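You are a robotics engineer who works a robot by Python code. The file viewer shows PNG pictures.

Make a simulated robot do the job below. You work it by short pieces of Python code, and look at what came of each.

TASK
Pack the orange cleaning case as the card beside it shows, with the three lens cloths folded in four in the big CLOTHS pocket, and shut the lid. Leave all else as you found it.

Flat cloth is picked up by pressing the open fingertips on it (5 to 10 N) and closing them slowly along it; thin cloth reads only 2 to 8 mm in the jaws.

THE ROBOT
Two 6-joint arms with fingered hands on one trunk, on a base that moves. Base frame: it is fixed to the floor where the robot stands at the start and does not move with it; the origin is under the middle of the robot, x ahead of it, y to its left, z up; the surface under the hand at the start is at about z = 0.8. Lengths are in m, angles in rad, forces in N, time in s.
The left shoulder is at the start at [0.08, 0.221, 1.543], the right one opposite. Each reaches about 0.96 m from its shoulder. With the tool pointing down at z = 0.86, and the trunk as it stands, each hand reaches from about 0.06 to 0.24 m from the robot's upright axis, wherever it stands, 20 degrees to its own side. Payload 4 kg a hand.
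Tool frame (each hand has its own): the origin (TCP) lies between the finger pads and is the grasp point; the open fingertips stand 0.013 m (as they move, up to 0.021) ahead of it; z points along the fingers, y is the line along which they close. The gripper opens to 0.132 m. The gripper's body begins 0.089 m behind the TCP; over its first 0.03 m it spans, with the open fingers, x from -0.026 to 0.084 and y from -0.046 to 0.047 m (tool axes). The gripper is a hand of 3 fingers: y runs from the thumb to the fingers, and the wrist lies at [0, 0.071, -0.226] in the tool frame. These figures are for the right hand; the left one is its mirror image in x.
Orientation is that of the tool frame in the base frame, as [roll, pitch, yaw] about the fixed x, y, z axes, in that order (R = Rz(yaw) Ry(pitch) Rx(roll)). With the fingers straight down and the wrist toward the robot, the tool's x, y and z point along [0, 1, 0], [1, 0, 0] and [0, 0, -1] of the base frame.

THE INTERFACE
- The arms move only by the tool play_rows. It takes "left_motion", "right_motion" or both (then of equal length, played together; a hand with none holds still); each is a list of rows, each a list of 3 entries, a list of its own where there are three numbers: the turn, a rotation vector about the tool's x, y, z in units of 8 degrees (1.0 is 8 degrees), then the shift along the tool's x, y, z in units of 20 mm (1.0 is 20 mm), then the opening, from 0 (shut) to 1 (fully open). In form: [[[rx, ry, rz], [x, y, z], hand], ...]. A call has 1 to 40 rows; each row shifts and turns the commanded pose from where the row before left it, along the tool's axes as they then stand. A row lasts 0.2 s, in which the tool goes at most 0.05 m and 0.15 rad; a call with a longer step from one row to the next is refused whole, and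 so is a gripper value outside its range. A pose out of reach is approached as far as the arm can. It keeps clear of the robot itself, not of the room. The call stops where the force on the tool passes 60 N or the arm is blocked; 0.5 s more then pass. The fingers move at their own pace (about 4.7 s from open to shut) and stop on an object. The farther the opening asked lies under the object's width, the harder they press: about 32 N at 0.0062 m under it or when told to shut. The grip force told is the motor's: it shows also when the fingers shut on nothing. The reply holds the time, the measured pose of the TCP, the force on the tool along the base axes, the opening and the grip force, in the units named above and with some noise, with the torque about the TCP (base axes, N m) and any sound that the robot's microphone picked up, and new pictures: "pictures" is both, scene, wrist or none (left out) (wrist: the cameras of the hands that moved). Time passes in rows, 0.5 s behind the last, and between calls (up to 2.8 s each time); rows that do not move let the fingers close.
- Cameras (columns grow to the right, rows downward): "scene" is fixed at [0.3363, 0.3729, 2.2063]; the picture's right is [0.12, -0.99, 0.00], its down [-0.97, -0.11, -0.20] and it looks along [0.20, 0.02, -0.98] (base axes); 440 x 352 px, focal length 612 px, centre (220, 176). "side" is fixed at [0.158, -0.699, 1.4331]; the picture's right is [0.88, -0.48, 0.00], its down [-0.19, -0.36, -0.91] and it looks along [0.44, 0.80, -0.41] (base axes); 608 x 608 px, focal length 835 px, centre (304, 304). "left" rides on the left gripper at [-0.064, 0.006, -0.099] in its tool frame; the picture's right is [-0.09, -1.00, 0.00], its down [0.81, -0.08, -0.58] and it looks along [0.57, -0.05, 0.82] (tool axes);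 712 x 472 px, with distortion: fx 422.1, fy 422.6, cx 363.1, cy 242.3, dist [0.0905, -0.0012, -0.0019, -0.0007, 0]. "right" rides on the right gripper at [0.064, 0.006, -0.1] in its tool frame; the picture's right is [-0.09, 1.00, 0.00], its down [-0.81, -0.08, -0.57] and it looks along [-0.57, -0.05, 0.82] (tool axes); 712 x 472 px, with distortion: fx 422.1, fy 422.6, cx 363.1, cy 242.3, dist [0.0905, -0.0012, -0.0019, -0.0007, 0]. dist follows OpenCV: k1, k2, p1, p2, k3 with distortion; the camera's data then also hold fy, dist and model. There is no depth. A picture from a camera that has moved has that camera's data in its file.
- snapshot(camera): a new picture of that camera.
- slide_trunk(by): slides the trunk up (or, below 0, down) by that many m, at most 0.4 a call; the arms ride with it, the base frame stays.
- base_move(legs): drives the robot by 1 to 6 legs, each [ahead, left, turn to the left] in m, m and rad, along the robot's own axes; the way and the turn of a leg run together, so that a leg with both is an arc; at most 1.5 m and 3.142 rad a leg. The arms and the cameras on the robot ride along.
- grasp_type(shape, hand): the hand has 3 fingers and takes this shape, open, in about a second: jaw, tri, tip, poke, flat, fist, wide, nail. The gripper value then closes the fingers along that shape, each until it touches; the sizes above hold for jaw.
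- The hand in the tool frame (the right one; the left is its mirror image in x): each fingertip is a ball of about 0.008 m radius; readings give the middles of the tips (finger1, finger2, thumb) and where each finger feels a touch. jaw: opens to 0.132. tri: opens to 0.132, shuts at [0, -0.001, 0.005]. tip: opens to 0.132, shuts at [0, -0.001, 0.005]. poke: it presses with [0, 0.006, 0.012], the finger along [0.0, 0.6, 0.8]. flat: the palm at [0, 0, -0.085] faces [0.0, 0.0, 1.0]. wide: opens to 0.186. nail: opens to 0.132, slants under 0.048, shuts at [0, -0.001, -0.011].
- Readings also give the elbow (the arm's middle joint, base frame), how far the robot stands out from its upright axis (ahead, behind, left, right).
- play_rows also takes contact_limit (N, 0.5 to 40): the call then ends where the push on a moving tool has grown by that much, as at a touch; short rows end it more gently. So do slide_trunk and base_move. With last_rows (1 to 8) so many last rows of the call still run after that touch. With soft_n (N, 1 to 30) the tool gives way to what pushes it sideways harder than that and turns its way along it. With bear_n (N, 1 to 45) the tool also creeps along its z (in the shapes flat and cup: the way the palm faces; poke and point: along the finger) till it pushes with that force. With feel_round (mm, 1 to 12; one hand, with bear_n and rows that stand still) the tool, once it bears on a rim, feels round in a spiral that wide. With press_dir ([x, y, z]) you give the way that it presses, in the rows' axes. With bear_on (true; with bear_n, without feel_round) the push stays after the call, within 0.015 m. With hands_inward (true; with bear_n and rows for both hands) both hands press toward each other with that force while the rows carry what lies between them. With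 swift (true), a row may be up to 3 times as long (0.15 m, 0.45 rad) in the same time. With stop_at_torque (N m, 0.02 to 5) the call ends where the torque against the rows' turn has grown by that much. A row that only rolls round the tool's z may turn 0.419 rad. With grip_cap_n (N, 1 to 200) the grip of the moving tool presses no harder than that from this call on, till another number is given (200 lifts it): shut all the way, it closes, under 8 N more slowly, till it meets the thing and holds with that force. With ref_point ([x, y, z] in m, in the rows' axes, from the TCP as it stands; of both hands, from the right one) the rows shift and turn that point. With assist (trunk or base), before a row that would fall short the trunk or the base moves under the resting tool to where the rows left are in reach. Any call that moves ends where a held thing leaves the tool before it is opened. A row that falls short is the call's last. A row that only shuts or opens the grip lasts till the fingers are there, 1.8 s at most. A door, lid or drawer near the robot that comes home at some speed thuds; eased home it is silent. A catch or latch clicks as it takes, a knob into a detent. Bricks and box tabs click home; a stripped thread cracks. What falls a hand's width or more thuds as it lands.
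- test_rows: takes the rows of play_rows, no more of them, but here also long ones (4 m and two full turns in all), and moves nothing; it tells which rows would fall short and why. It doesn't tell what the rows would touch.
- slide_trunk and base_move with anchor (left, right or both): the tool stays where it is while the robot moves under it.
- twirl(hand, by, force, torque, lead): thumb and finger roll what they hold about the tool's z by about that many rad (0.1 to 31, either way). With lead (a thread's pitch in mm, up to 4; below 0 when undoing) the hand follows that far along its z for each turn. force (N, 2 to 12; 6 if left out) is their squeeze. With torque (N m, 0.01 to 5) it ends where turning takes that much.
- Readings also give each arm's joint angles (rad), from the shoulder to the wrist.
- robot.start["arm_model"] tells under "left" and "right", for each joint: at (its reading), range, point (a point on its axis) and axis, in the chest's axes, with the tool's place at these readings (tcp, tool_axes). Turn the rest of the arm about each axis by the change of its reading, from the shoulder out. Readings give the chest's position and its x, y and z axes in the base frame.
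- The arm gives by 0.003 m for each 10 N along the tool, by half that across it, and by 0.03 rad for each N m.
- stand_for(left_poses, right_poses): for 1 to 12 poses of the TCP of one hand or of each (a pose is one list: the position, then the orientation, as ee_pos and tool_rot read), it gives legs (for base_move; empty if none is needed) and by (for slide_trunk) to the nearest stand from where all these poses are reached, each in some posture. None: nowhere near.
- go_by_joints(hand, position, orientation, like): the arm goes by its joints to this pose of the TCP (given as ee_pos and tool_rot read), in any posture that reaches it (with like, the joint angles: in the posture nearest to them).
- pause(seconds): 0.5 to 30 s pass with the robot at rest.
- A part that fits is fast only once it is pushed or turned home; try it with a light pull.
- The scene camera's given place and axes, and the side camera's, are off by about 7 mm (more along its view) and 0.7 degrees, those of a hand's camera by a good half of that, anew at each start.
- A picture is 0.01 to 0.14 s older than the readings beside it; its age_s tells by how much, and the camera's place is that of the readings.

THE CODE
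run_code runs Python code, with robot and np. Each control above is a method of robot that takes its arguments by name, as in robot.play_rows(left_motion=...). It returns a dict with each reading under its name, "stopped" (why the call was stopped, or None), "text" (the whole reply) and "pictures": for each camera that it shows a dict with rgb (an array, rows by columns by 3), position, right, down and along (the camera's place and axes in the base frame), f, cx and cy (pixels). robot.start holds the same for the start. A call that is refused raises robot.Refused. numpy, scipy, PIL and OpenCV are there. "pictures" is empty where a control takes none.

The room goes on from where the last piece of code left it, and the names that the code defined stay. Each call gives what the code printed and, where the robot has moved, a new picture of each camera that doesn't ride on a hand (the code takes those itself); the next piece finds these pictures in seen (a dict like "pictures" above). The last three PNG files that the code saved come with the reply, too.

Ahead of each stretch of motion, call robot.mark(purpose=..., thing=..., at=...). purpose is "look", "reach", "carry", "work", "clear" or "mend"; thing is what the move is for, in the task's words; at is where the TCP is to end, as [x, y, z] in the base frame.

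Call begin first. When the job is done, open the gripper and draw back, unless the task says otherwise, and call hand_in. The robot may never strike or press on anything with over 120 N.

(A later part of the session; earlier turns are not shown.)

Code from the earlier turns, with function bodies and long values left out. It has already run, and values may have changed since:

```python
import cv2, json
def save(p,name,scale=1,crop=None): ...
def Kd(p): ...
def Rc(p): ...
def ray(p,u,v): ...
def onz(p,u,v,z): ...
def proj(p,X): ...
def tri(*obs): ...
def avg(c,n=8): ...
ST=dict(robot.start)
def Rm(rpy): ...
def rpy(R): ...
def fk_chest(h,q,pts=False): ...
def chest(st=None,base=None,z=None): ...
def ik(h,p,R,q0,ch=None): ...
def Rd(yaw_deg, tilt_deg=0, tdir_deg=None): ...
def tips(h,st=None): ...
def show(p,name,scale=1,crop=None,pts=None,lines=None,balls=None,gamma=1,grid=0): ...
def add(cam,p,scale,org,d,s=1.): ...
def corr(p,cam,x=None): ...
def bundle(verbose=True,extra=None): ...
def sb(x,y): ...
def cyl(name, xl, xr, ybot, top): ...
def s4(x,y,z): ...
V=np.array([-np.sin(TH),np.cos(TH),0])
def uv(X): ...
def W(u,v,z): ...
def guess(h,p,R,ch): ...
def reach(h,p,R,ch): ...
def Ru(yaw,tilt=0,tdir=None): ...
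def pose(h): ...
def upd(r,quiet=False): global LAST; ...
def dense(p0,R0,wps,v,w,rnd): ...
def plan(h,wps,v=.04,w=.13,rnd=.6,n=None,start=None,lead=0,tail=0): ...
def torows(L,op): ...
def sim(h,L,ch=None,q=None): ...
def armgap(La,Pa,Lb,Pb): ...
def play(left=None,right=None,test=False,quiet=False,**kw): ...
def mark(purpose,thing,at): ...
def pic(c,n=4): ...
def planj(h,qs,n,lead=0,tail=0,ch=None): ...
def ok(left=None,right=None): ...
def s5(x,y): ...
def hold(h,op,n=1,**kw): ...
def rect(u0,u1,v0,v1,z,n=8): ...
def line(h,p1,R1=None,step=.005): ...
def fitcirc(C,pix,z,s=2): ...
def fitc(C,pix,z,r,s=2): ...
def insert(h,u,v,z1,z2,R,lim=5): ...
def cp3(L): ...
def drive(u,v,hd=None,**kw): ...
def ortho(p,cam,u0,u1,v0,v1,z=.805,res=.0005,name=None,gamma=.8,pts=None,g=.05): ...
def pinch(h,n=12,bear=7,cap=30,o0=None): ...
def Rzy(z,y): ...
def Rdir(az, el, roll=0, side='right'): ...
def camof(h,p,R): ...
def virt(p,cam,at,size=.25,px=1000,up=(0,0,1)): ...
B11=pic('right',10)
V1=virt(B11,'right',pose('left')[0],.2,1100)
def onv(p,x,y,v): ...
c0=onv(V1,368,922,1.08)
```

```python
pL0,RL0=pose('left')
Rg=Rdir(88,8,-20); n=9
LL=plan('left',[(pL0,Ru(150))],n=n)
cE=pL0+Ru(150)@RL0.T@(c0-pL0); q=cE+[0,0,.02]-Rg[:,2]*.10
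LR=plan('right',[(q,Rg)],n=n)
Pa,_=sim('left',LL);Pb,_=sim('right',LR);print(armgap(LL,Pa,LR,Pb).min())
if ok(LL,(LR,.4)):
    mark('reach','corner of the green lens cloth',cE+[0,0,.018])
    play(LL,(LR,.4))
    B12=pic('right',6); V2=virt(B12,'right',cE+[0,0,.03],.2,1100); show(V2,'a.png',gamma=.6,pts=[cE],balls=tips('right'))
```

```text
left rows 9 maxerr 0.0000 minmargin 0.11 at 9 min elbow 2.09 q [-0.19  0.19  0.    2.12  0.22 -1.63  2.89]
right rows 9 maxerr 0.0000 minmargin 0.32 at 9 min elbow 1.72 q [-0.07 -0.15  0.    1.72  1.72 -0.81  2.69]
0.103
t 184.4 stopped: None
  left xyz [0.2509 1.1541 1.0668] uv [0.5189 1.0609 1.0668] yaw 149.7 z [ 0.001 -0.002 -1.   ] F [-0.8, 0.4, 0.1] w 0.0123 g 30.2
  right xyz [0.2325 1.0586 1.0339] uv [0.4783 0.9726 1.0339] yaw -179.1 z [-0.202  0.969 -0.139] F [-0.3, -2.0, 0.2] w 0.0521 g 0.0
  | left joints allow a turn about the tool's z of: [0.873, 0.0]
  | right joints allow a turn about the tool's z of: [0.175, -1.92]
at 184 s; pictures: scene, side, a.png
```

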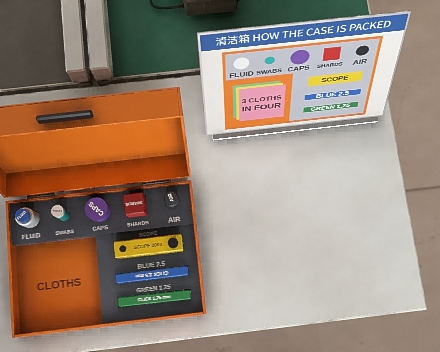

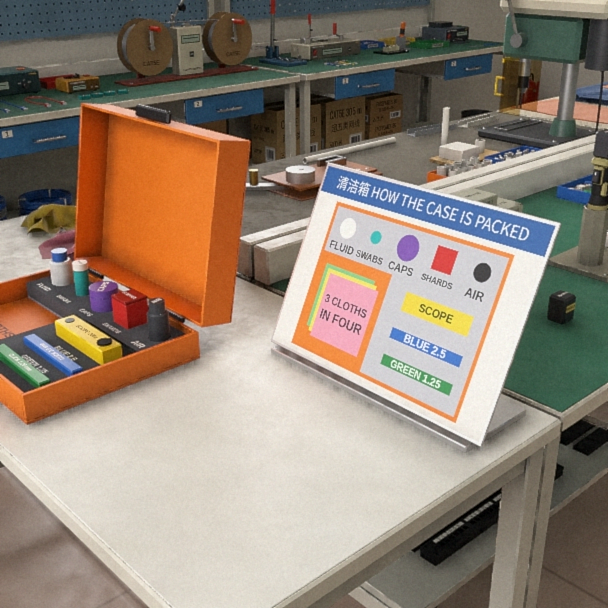

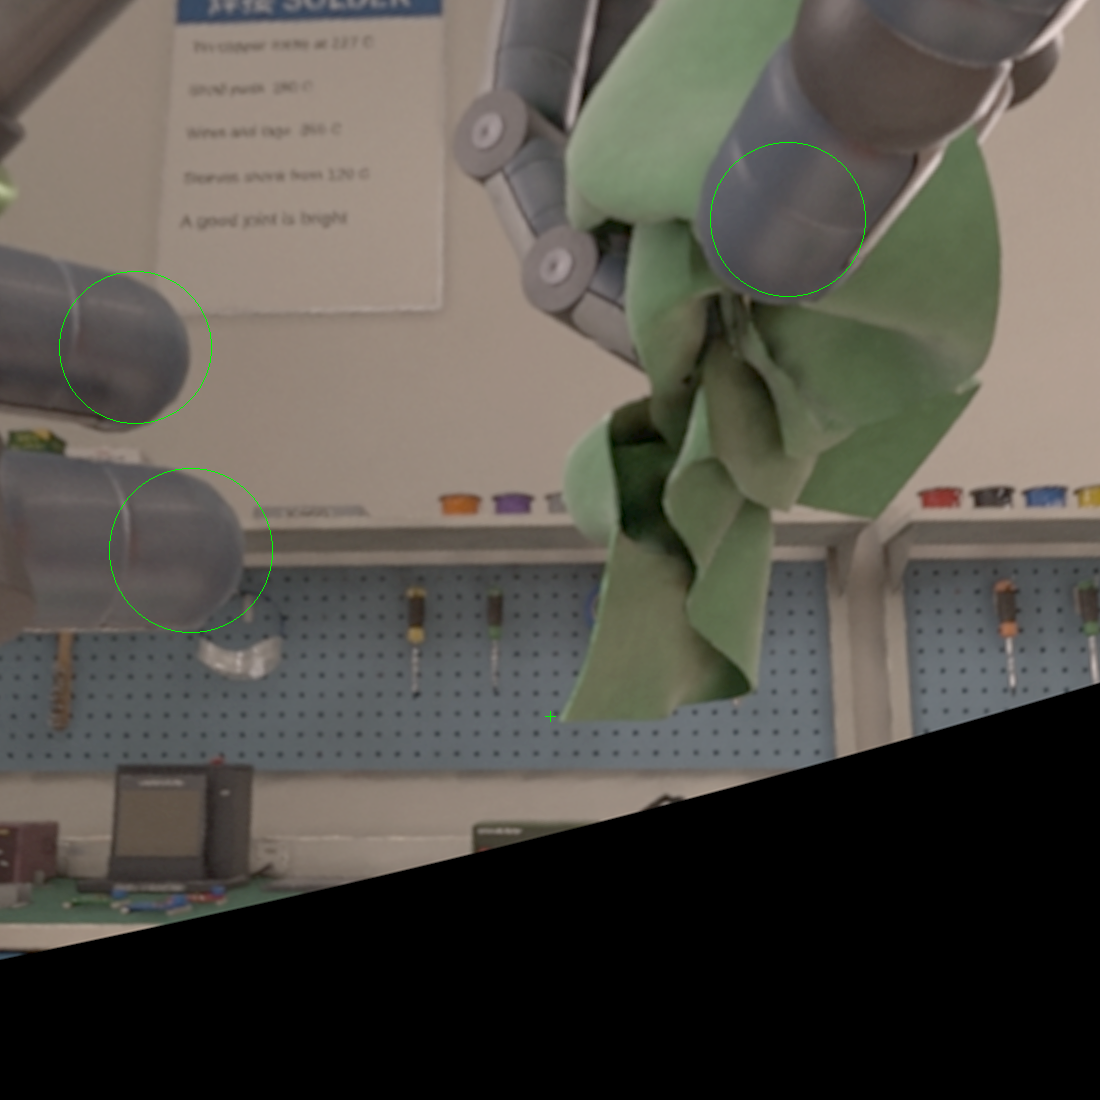

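```python
def moved(Vv,p0,R0,p1,R1):
    D=R1@R0.T; q=dict(Vv); q['position']=p1+D@(Vv['position']-p0)
    for k in ['right','down','along']: q[k]=D@Vv[k]
    return q
V1m=moved(V1,pL0,RL0,*pose('left'))
for n,a,b in [('corner',(368,922),(561,721)),('fold',(598,878),(757,692)),('up',(410,735),(613,535)),('kink',(505,810),(689,612)),('knuckle',(305,335),(487,131)),('far',(793,670),(872,518))]:
    X,e=tri((V1m,*a),(V2,*b)); print(n,uv(X),e)
print(uv(V1m['position']),uv(V2['position']))
```

```text
corner [0.4837 1.0657 0.9993] [0.0005, 0.0005]
fold [0.5211 1.0937 1.0065] [0.0007, 0.0007]
up [0.4925 1.0641 1.0325] [0.0014, 0.0014]
kink [0.5069 1.0764 1.0197] [0.0005, 0.0005]
knuckle [0.47   1.0645 1.1106] [0.0, 0.0]
far [0.5552 1.134  1.0499] [0.0, 0.0]
[0.5978 0.7153 1.0165] [0.491  0.867  0.9882]
at 184 s; pictures: none, as the robot has not moved
```

```python
Rg=Rdir(80,5,-15); Gp=W(.495,1.079,1.014)-Rg[:,2]*.005
LR=plan('right',[(Gp+W(-.018,-.04,.002),Rg),(Gp,Rg,.012)],v=.025,tail=1); sim('right',LR)
if ok(None,(LR,.22)):
    play(None,(LR,.22))
    B13=pic('right',4); V3=virt(B13,'right',Gp,.14,1000); show(V3,'a.png',gamma=.6,balls=tips('right'))
    A13=pic('left',2); show(A13,'b.png',1.3,gamma=.7)
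```

```text
right rows 10 maxerr 0.0000 minmargin 0.32 at 0 min elbow 1.60 q [-0.42 -0.1   0.    1.6   2.08 -0.34  2.38]
t 186.4 stopped: None
  left xyz [0.2511 1.1544 1.0667] uv [0.5192 1.0612 1.0667] yaw 149.7 z [ 0.001 -0.002 -1.   ] F [-0.8, 0.3, 0.2] w 0.0123 g 30.1
  right xyz [0.2236 1.1605 1.0145] uv [0.494  1.0737 1.0145] yaw -188.5 z [-0.068  0.994 -0.088] F [0.4, -1.8, 0.1] w 0.0285 g 0.0
  | right joints allow a turn about the tool's z of: [0.0, -5.76]
at 187 s; pictures: scene, side, a.png, b.png
```

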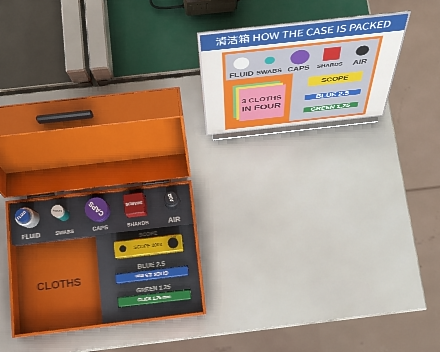

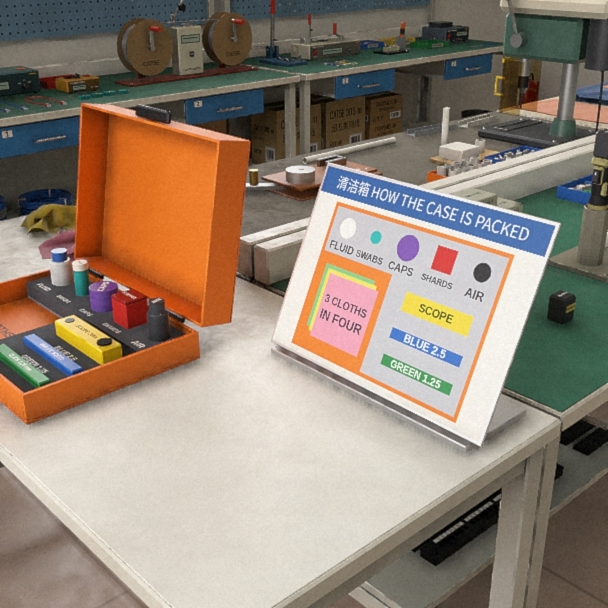

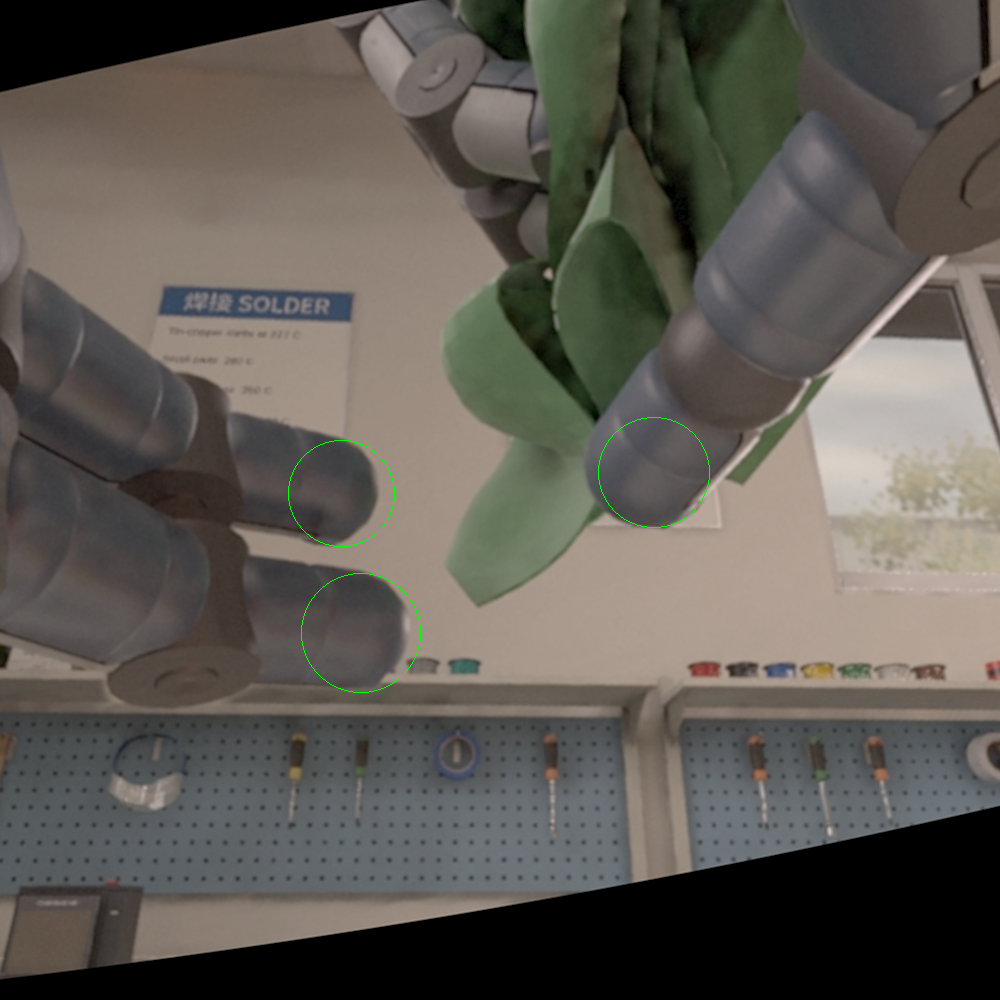

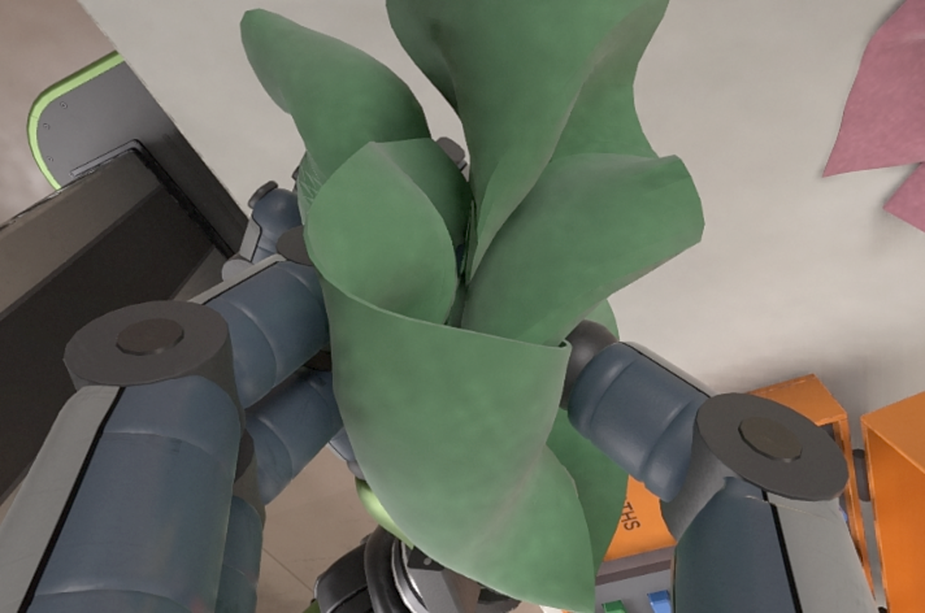

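```python
CA=corr(A13,'left')
for n,a,b in [('t1',(245,12),(445,568)),('t2',(245,12),(478,606)),('t3',(240,35),(445,568)),('t4',(288,108),(515,440))]:
    X,e=tri((CA,a[0]/1.3,a[1]/1.3),(V3,*b)); print(n,uv(X),e)
print(uv(tips('right')))
show(A13,'b.png',5,(150,0,400,230),gamma=.6,balls=tips('right'))
show(B13,'a.png',4,(230,60,510,330),gamma=.55)
```

```text
t1 [0.49   1.1254 1.0232] [0.0039, 0.0039]
t2 [0.4926 1.1261 1.0174] [0.0006, 0.0006]
t3 [0.4881 1.1225 1.0228] [0.0018, 0.0018]
t4 [0.4991 1.1082 1.0448] [0.0001, 0.0001]
[[0.4757 1.0794 0.9965]
 [0.4707 1.0836 1.0195]
 [0.5164 1.0742 1.0196]]
at 187 s; pictures: b.png, a.png
```

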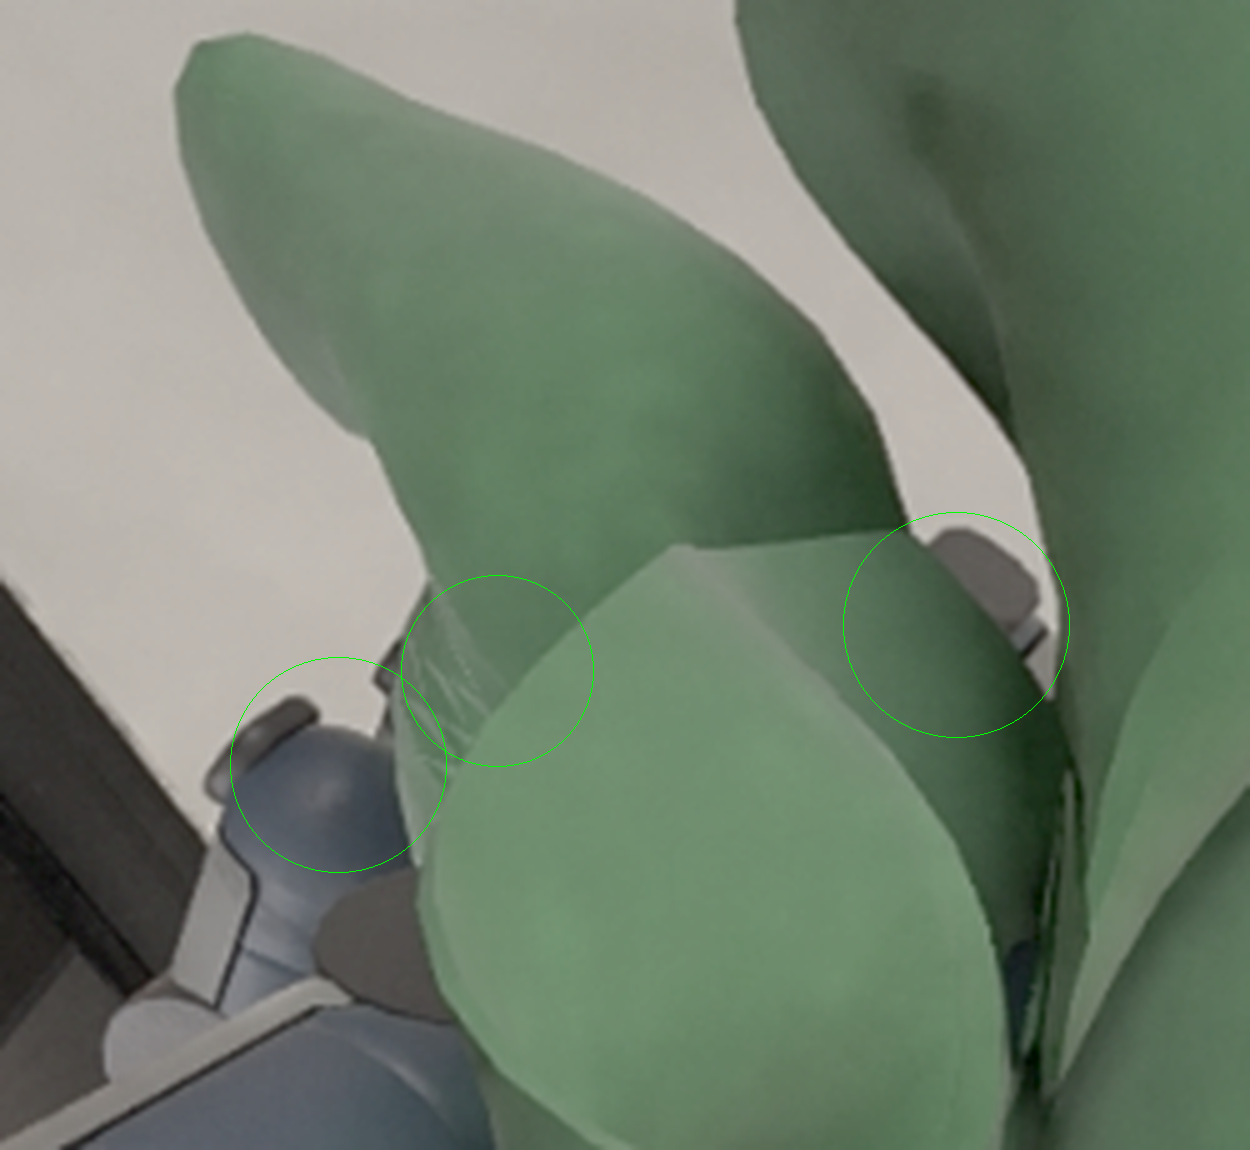

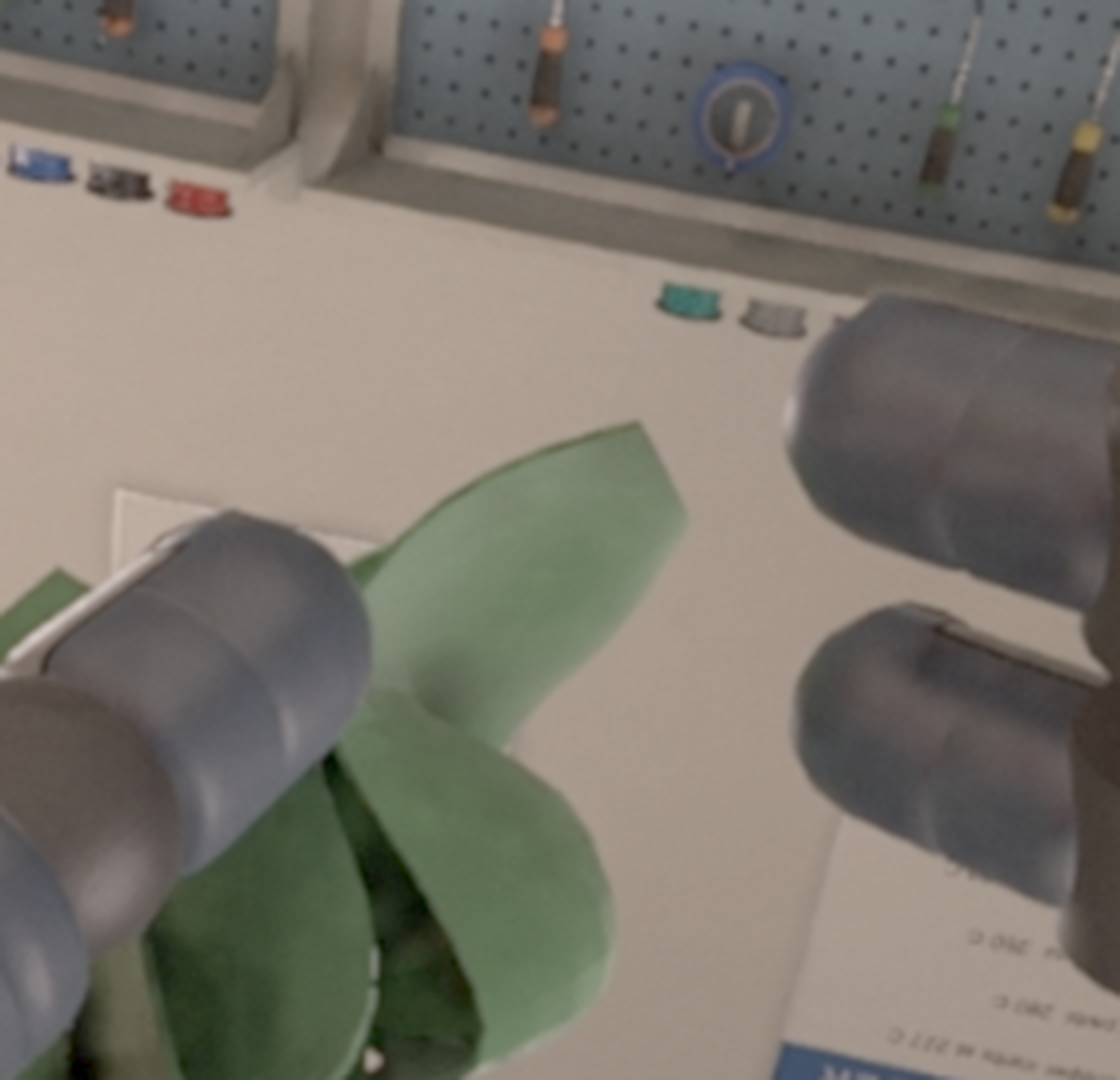

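```python
mark('mend','corner of the green lens cloth',W(.497,1.03,1.005))
Rg=Rdir(80,-5,-10)
LR=plan('right',[(W(.497,1.03,1.003),Rg)],v=.015,tail=2); sim('right',LR)
play(None,(LR,.45))
B14=pic('right',4); V4=virt(B14,'right',W(.5,1.08,1.02),.16,1000); show(V4,'a.png',gamma=.6,pts=[W(.4837,1.0657,.9993),W(.5211,1.0937,1.0065)])
```

```text
right rows 8 maxerr 0.0000 minmargin 0.53 at 6 min elbow 1.48 q [-0.3  -0.11  0.    1.48  2.33 -0.54  2.3 ]
t 188.3 stopped: None
  left xyz [0.251  1.1543 1.0668] uv [0.5191 1.0611 1.0668] yaw 149.7 z [ 0.001 -0.002 -1.   ] F [-0.8, 0.2, 0.4] w 0.0123 g 29.7
  right xyz [0.2365 1.1187 1.0031] uv [0.4965 1.03   1.0031] yaw -191.0 z [-0.063  0.994  0.086] F [-0.6, -0.9, 0.1] w 0.0588 g 0.0
  | left_mean force: [-0.75, 0.21, 0.18]
  | right_mean force: [-0.82, -1.15, 0.29]
  | right joints allow a turn about the tool's z of: [0.175, -5.76]
at 189 s; pictures: scene, side, a.png
```

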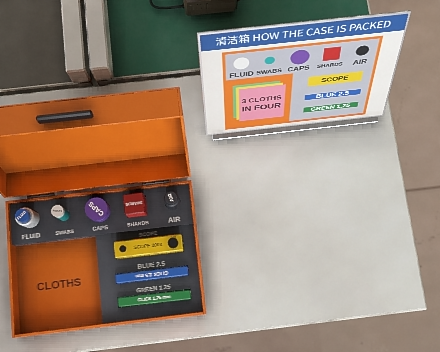

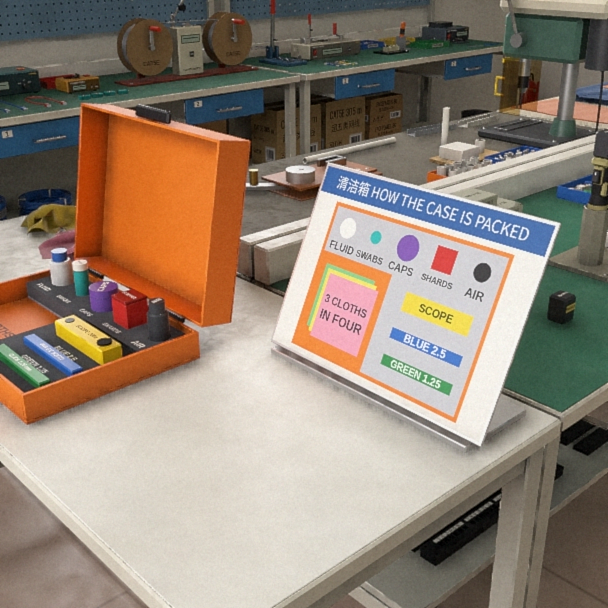

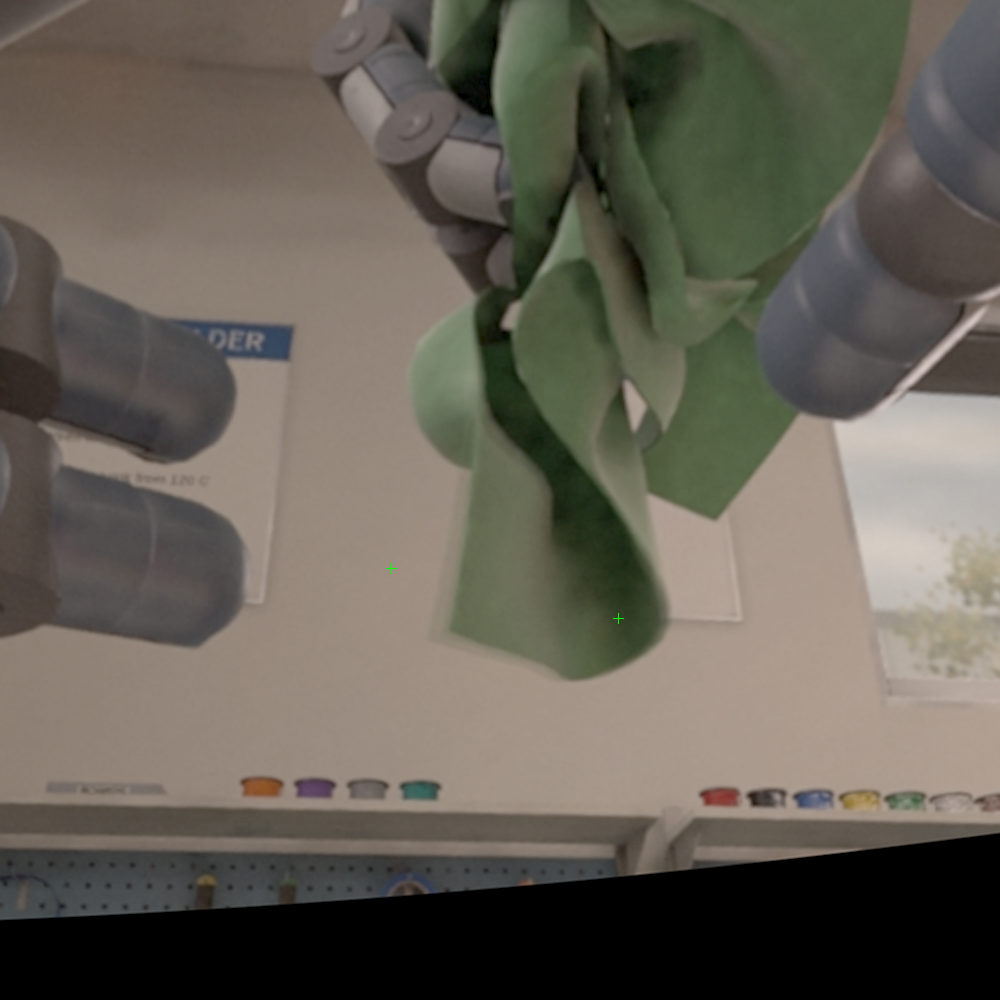

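```python
B15=pic('right',3); V5=virt(B15,'right',W(.5,1.08,1.02),.12,1000); show(V5,'a.png',gamma=.6,pts=[W(.4837,1.0657,.9993),W(.5211,1.0937,1.0065)])
A15=pic('left',2); show(A15,'b.png',4,(150,0,450,230),gamma=.6)
print(uv(V5['position']))
```

```text
[0.486  0.9383 0.9326]
at 189 s; pictures: a.png, b.png
```

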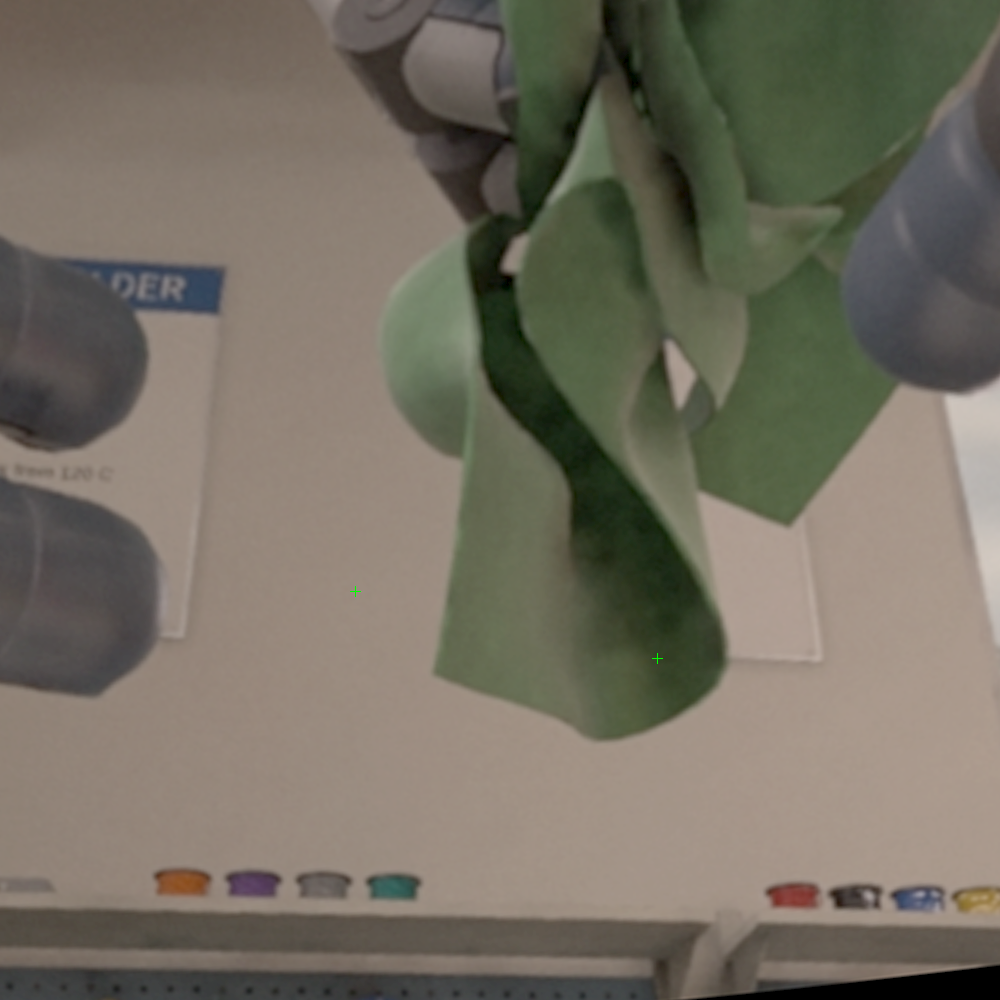

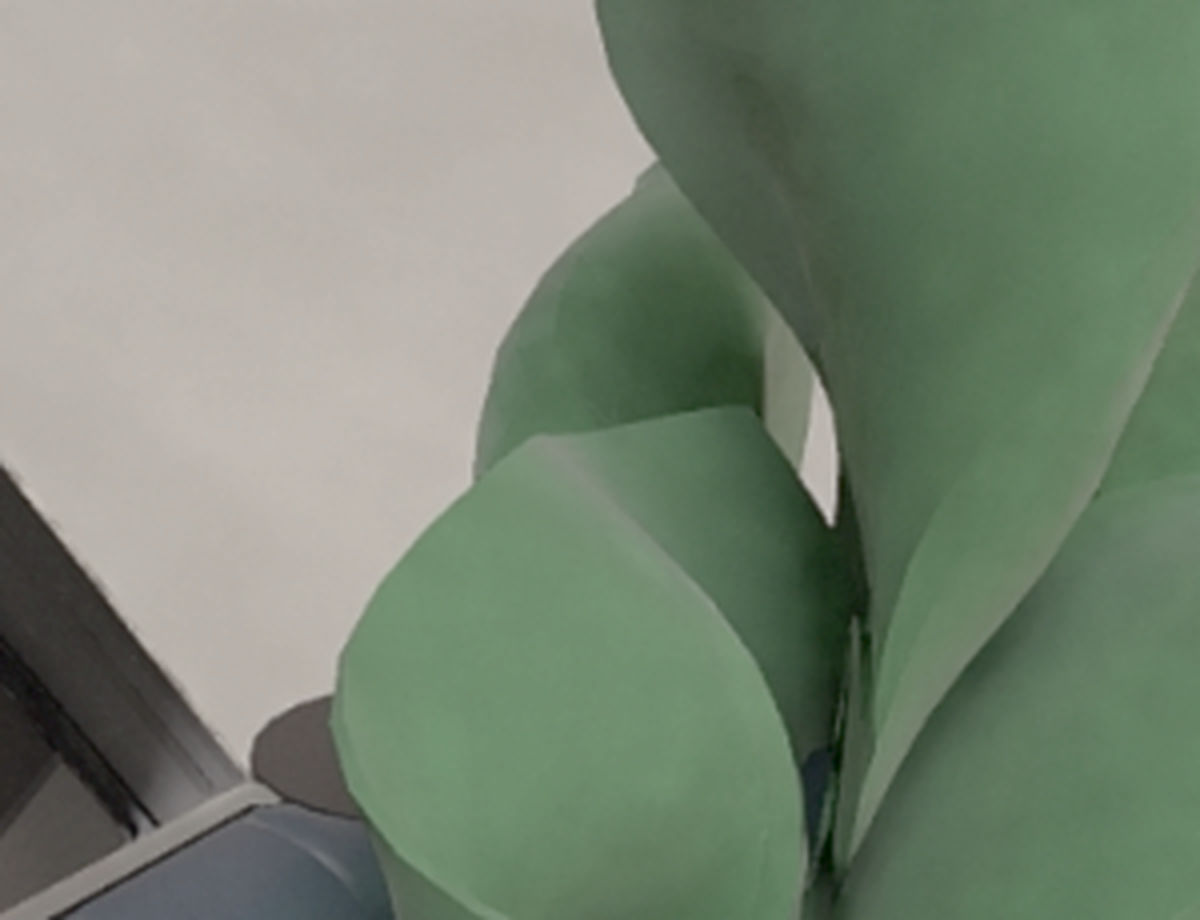

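```python
print(uv(onz(V5,433,673,.999)),uv(onz(V5,600,740,.999)),uv(onz(V5,725,660,1.005)))
Rg=Rdir(82,-5,-3); Gp=W(.502,1.094,1.009)-Rg[:,2]*.005
LR=plan('right',[(Gp,Rg)],v=.015,tail=1); sim('right',LR)
mark('reach','corner of the green lens cloth',Gp)
play(None,(LR,.45))
B16=pic('right',3); V6=virt(B16,'right',Gp,.14,1000); show(V6,'a.png',gamma=.6)
```

```text
[0.4927 1.0843 0.999 ] [0.515  1.1026 0.999 ] [0.5287 1.0902 1.005 ]
right rows 8 maxerr 0.0000 minmargin 0.53 at 0 min elbow 1.45 q [-0.44 -0.04  0.    1.45  2.31 -0.39  2.41]
t 190.6 stopped: None
  left xyz [0.251  1.1544 1.0667] uv [0.5191 1.0612 1.0667] yaw 149.7 z [ 0.    -0.004 -1.   ] F [-0.6, 0.1, 0.2] w 0.0123 g 30.1
  right xyz [0.2275 1.1772 1.0083] uv [0.5017 1.089  1.0083] yaw -188.1 z [-0.103  0.991  0.087] F [-0.3, -2.3, 0.3] w 0.0588 g 0.0
  | right joints allow a turn about the tool's z of: [0.0, -5.76]
at 191 s; pictures: scene, side, a.png
```

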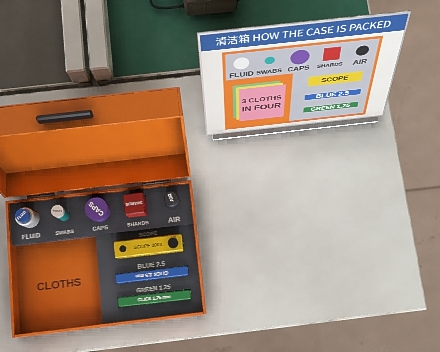

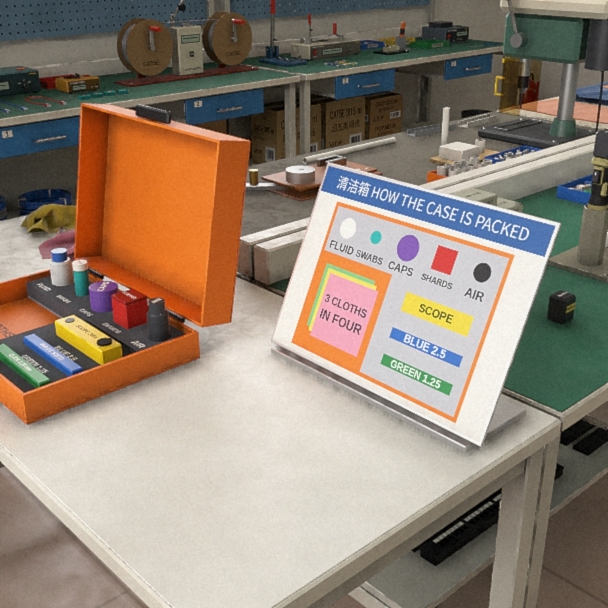

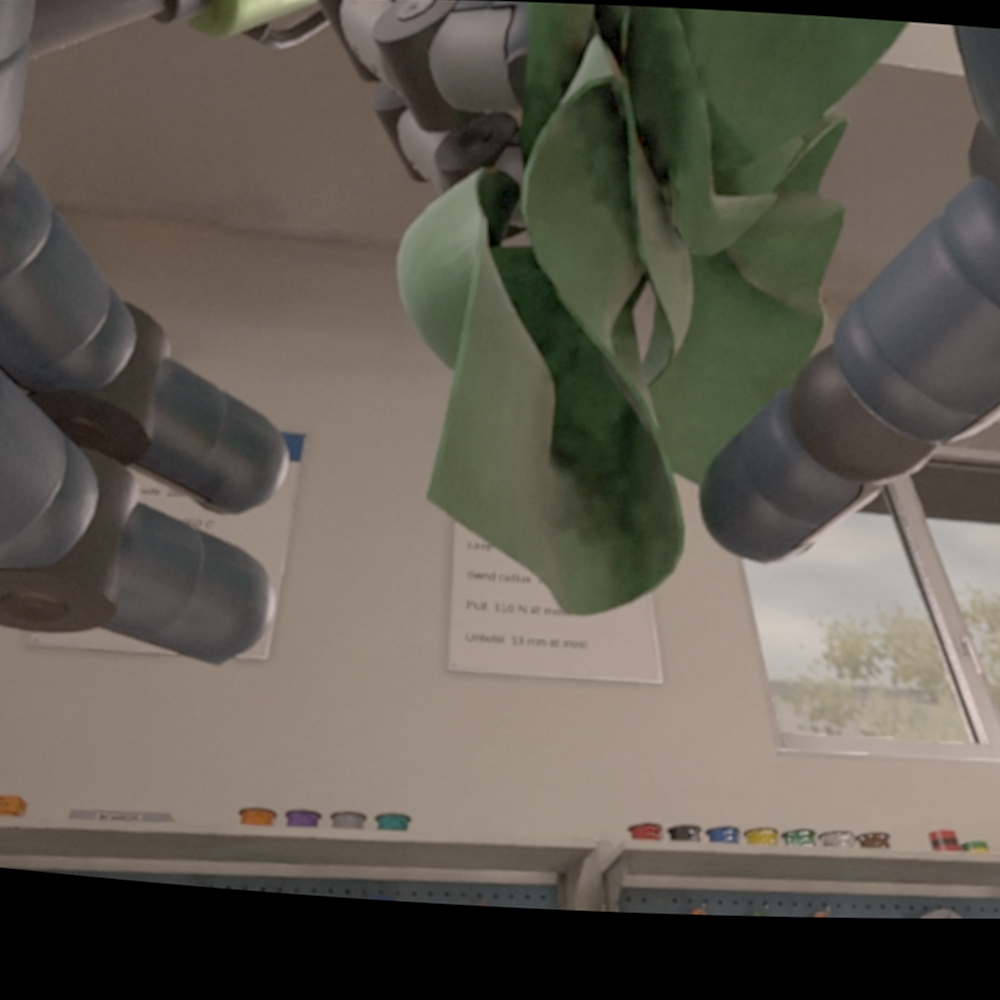

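```python
for n,a,b in [('corner',(433,673),(427,496)),('bottom',(600,740),(580,614)),('right',(727,655),(684,530)),('edge',(462,460),(453,370)),('kink',(625,450),(612,355)),('far',(838,207),(775,196))]:
    X,e=tri((V5,*a),(V6,*b)); print(n,uv(X),e)
print(uv(tips('right')))
```

```text
corner [0.4911 1.067  0.9911] [0.0008, 0.0008]
bottom [0.5148 1.1012 0.9984] [0.0001, 0.0001]
right [0.5277 1.0877 1.0048] [0.0007, 0.0007]
edge [0.4945 1.0833 1.0276] [0.0011, 0.0011]
kink [0.5145 1.0739 1.024 ] [0.0002, 0.0002]
far [0.5431 1.0674 1.0593] [0.0003, 0.0003]
[[0.4665 1.1002 0.9949]
 [0.4657 1.0983 1.0188]
 [0.5407 1.087  1.0109]]
at 191 s; pictures: none, as the robot has not moved
```

```python
p,R=pose('right')
G1=W(.502,1.077,.997)-R[:,2]*.005
L=plan('right',[(G1,R)],v=.008,tail=4); n=len(L)-1
play(None,(L,np.r_[[.45]*2,np.linspace(.45,.09,n-2)]),quiet=True)
B17=pic('right',3); V7=virt(B17,'right',G1,.14,1000); show(V7,'a.png',gamma=.6); print(uv(tips('right')))
```

```text
[[0.4905 1.0793 0.9851]
 [0.4889 1.0771 1.0083]
 [0.5127 1.0742 0.998 ]]
at 194 s; pictures: scene, side, a.png
```

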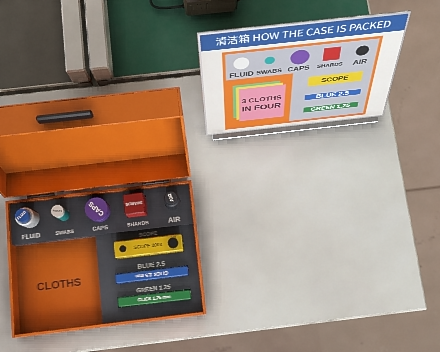

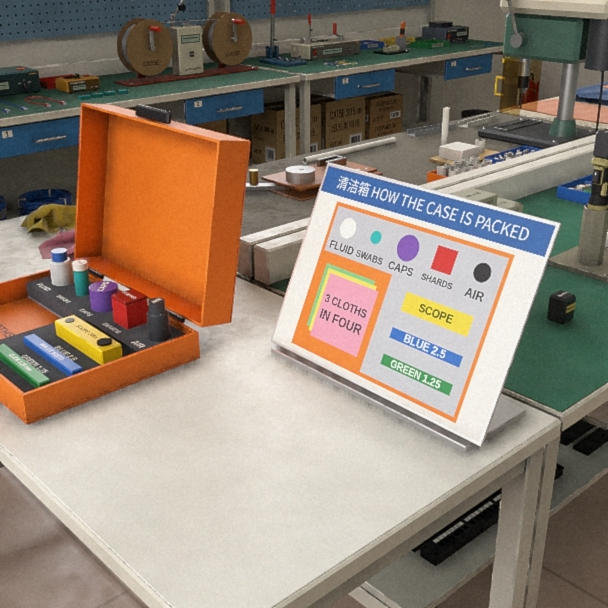

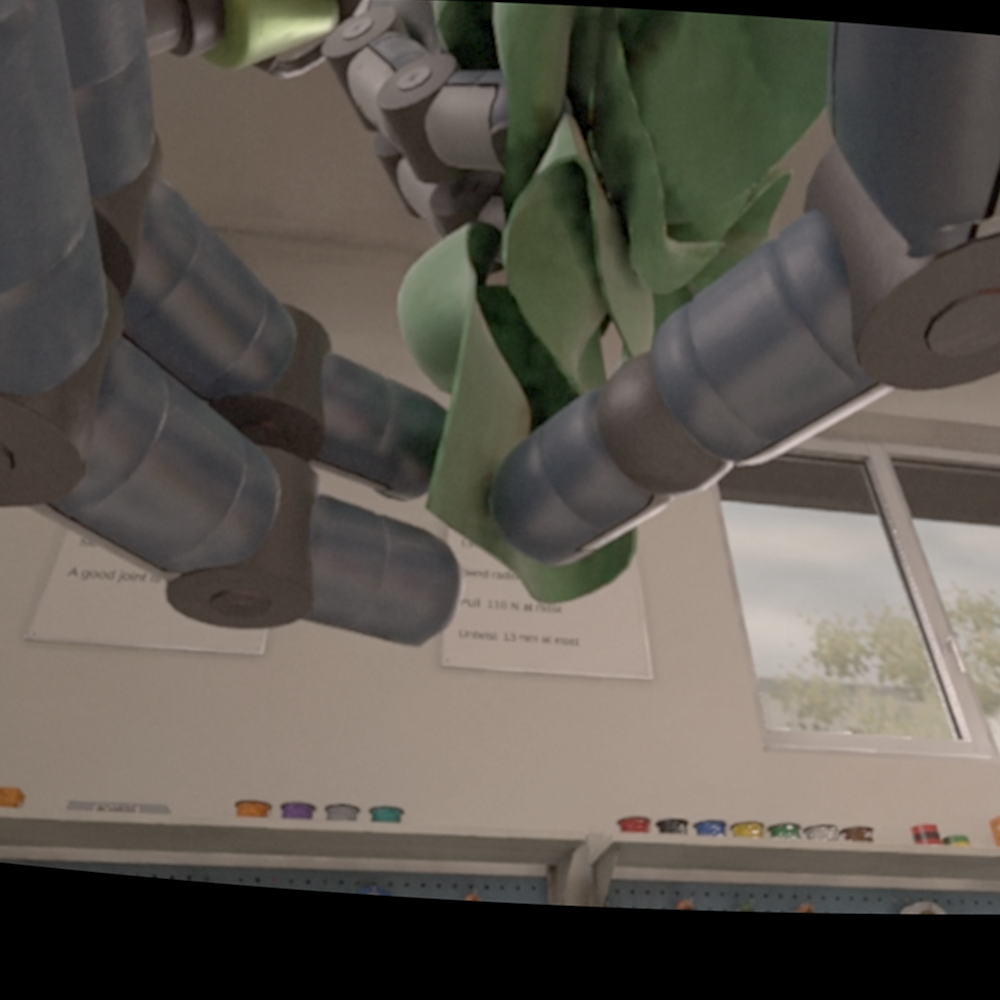

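```python
p,R=pose('right')
G2=p+W(.005,.009,.007)
L=plan('right',[(G2,R)],v=.004,rnd=.3,tail=3); n=len(L)-1
play(None,(L,np.r_[[.09]*(n-3),0,0,0]),grip_cap_n=20)
B18=pic('right',3); V8=virt(B18,'right',G2,.12,1000); show(V8,'a.png',gamma=.6); print(ST['right_fingertips'])
```

```text
t 197.0 stopped: None
  left xyz [0.2511 1.1544 1.0667] uv [0.5192 1.0612 1.0667] yaw 149.7 z [ 0.001 -0.002 -1.   ] F [-0.7, 0.1, 0.2] w 0.0122 g 29.7
  right xyz [0.2334 1.1708 1.0036] uv [0.5059 1.0813 1.0036] yaw -188.1 z [-0.104  0.991  0.087] F [-0.6, -1.7, 0.4] w 0.0 g 20.4
  | left_mean force: [-0.77, 0.23, 0.14]
  | right_mean force: [-0.71, -1.84, 0.36]
  | right joints allow a turn about the tool's z of: [0.0, -5.76]
[[0.0114, 0.003, 0.0057], [-0.0118, 0.0037, 0.0056], [-0.0009, -0.0054, 0.0041]]
at 197 s; pictures: scene, side, a.png
```

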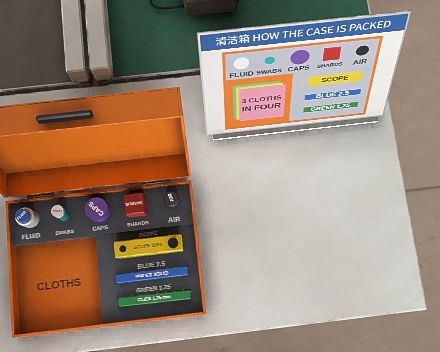

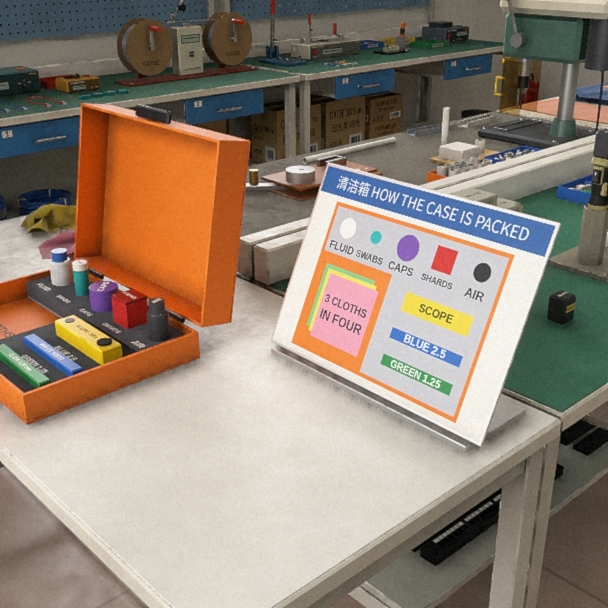

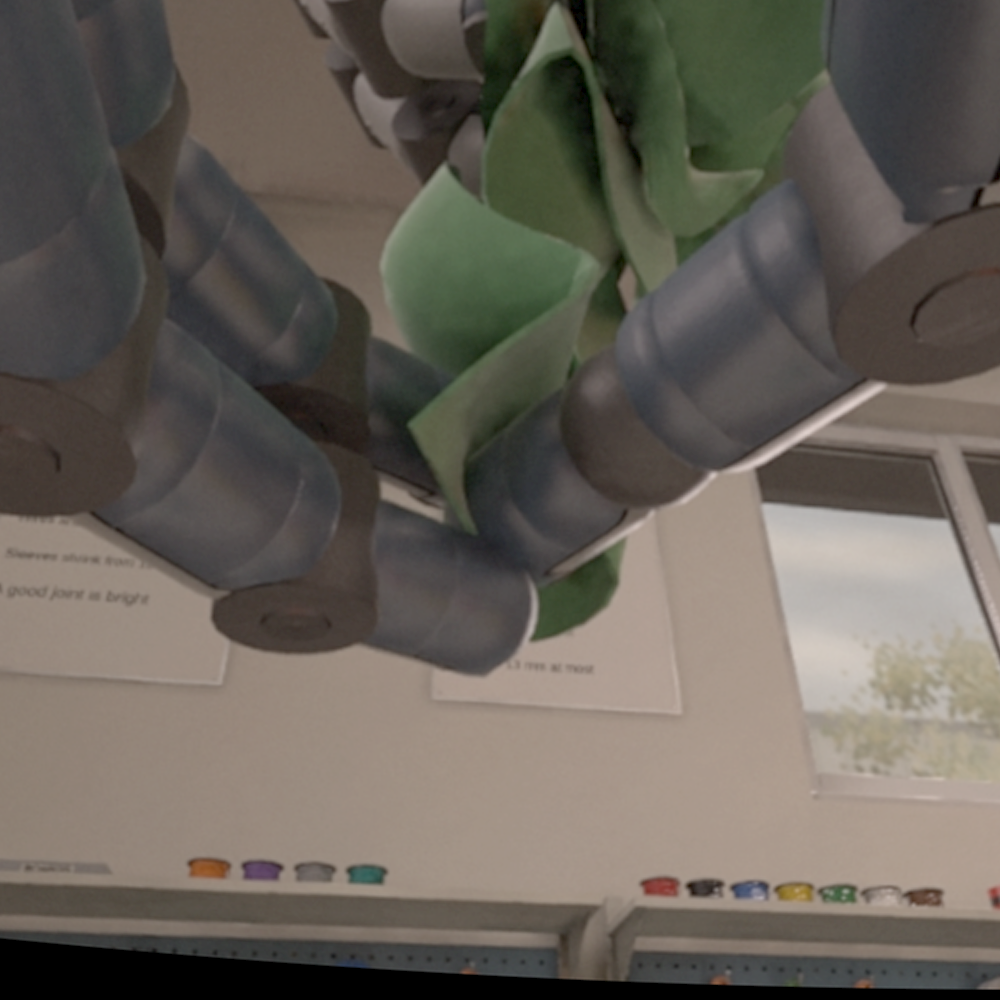

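```python
p,R=pose('right')
mark('work','green lens cloth',p+W(0,-.045,0))
play(None,plan('right',[(p+W(-.005,-.045,0),R)],v=.015))
B19=pic('right',3); V9=virt(B19,'right',pose('right')[0],.12,1000); show(V9,'a.png',gamma=.6)
```

```text
t 199.1 stopped: None
  left xyz [0.2511 1.1543 1.0667] uv [0.5192 1.0611 1.0667] yaw 149.7 z [ 0.    -0.004 -1.   ] F [-0.8, 0.0, 0.0] w 0.0122 g 30.1
  right xyz [0.239  1.1261 1.0039] uv [0.5007 1.0366 1.0039] yaw -188.1 z [-0.104  0.991  0.085] F [-0.3, -1.1, 0.1] w 0.0 g 20.0
  | right joints allow a turn about the tool's z of: [0.0, -5.934]
at 199 s; pictures: scene, side, a.png
```

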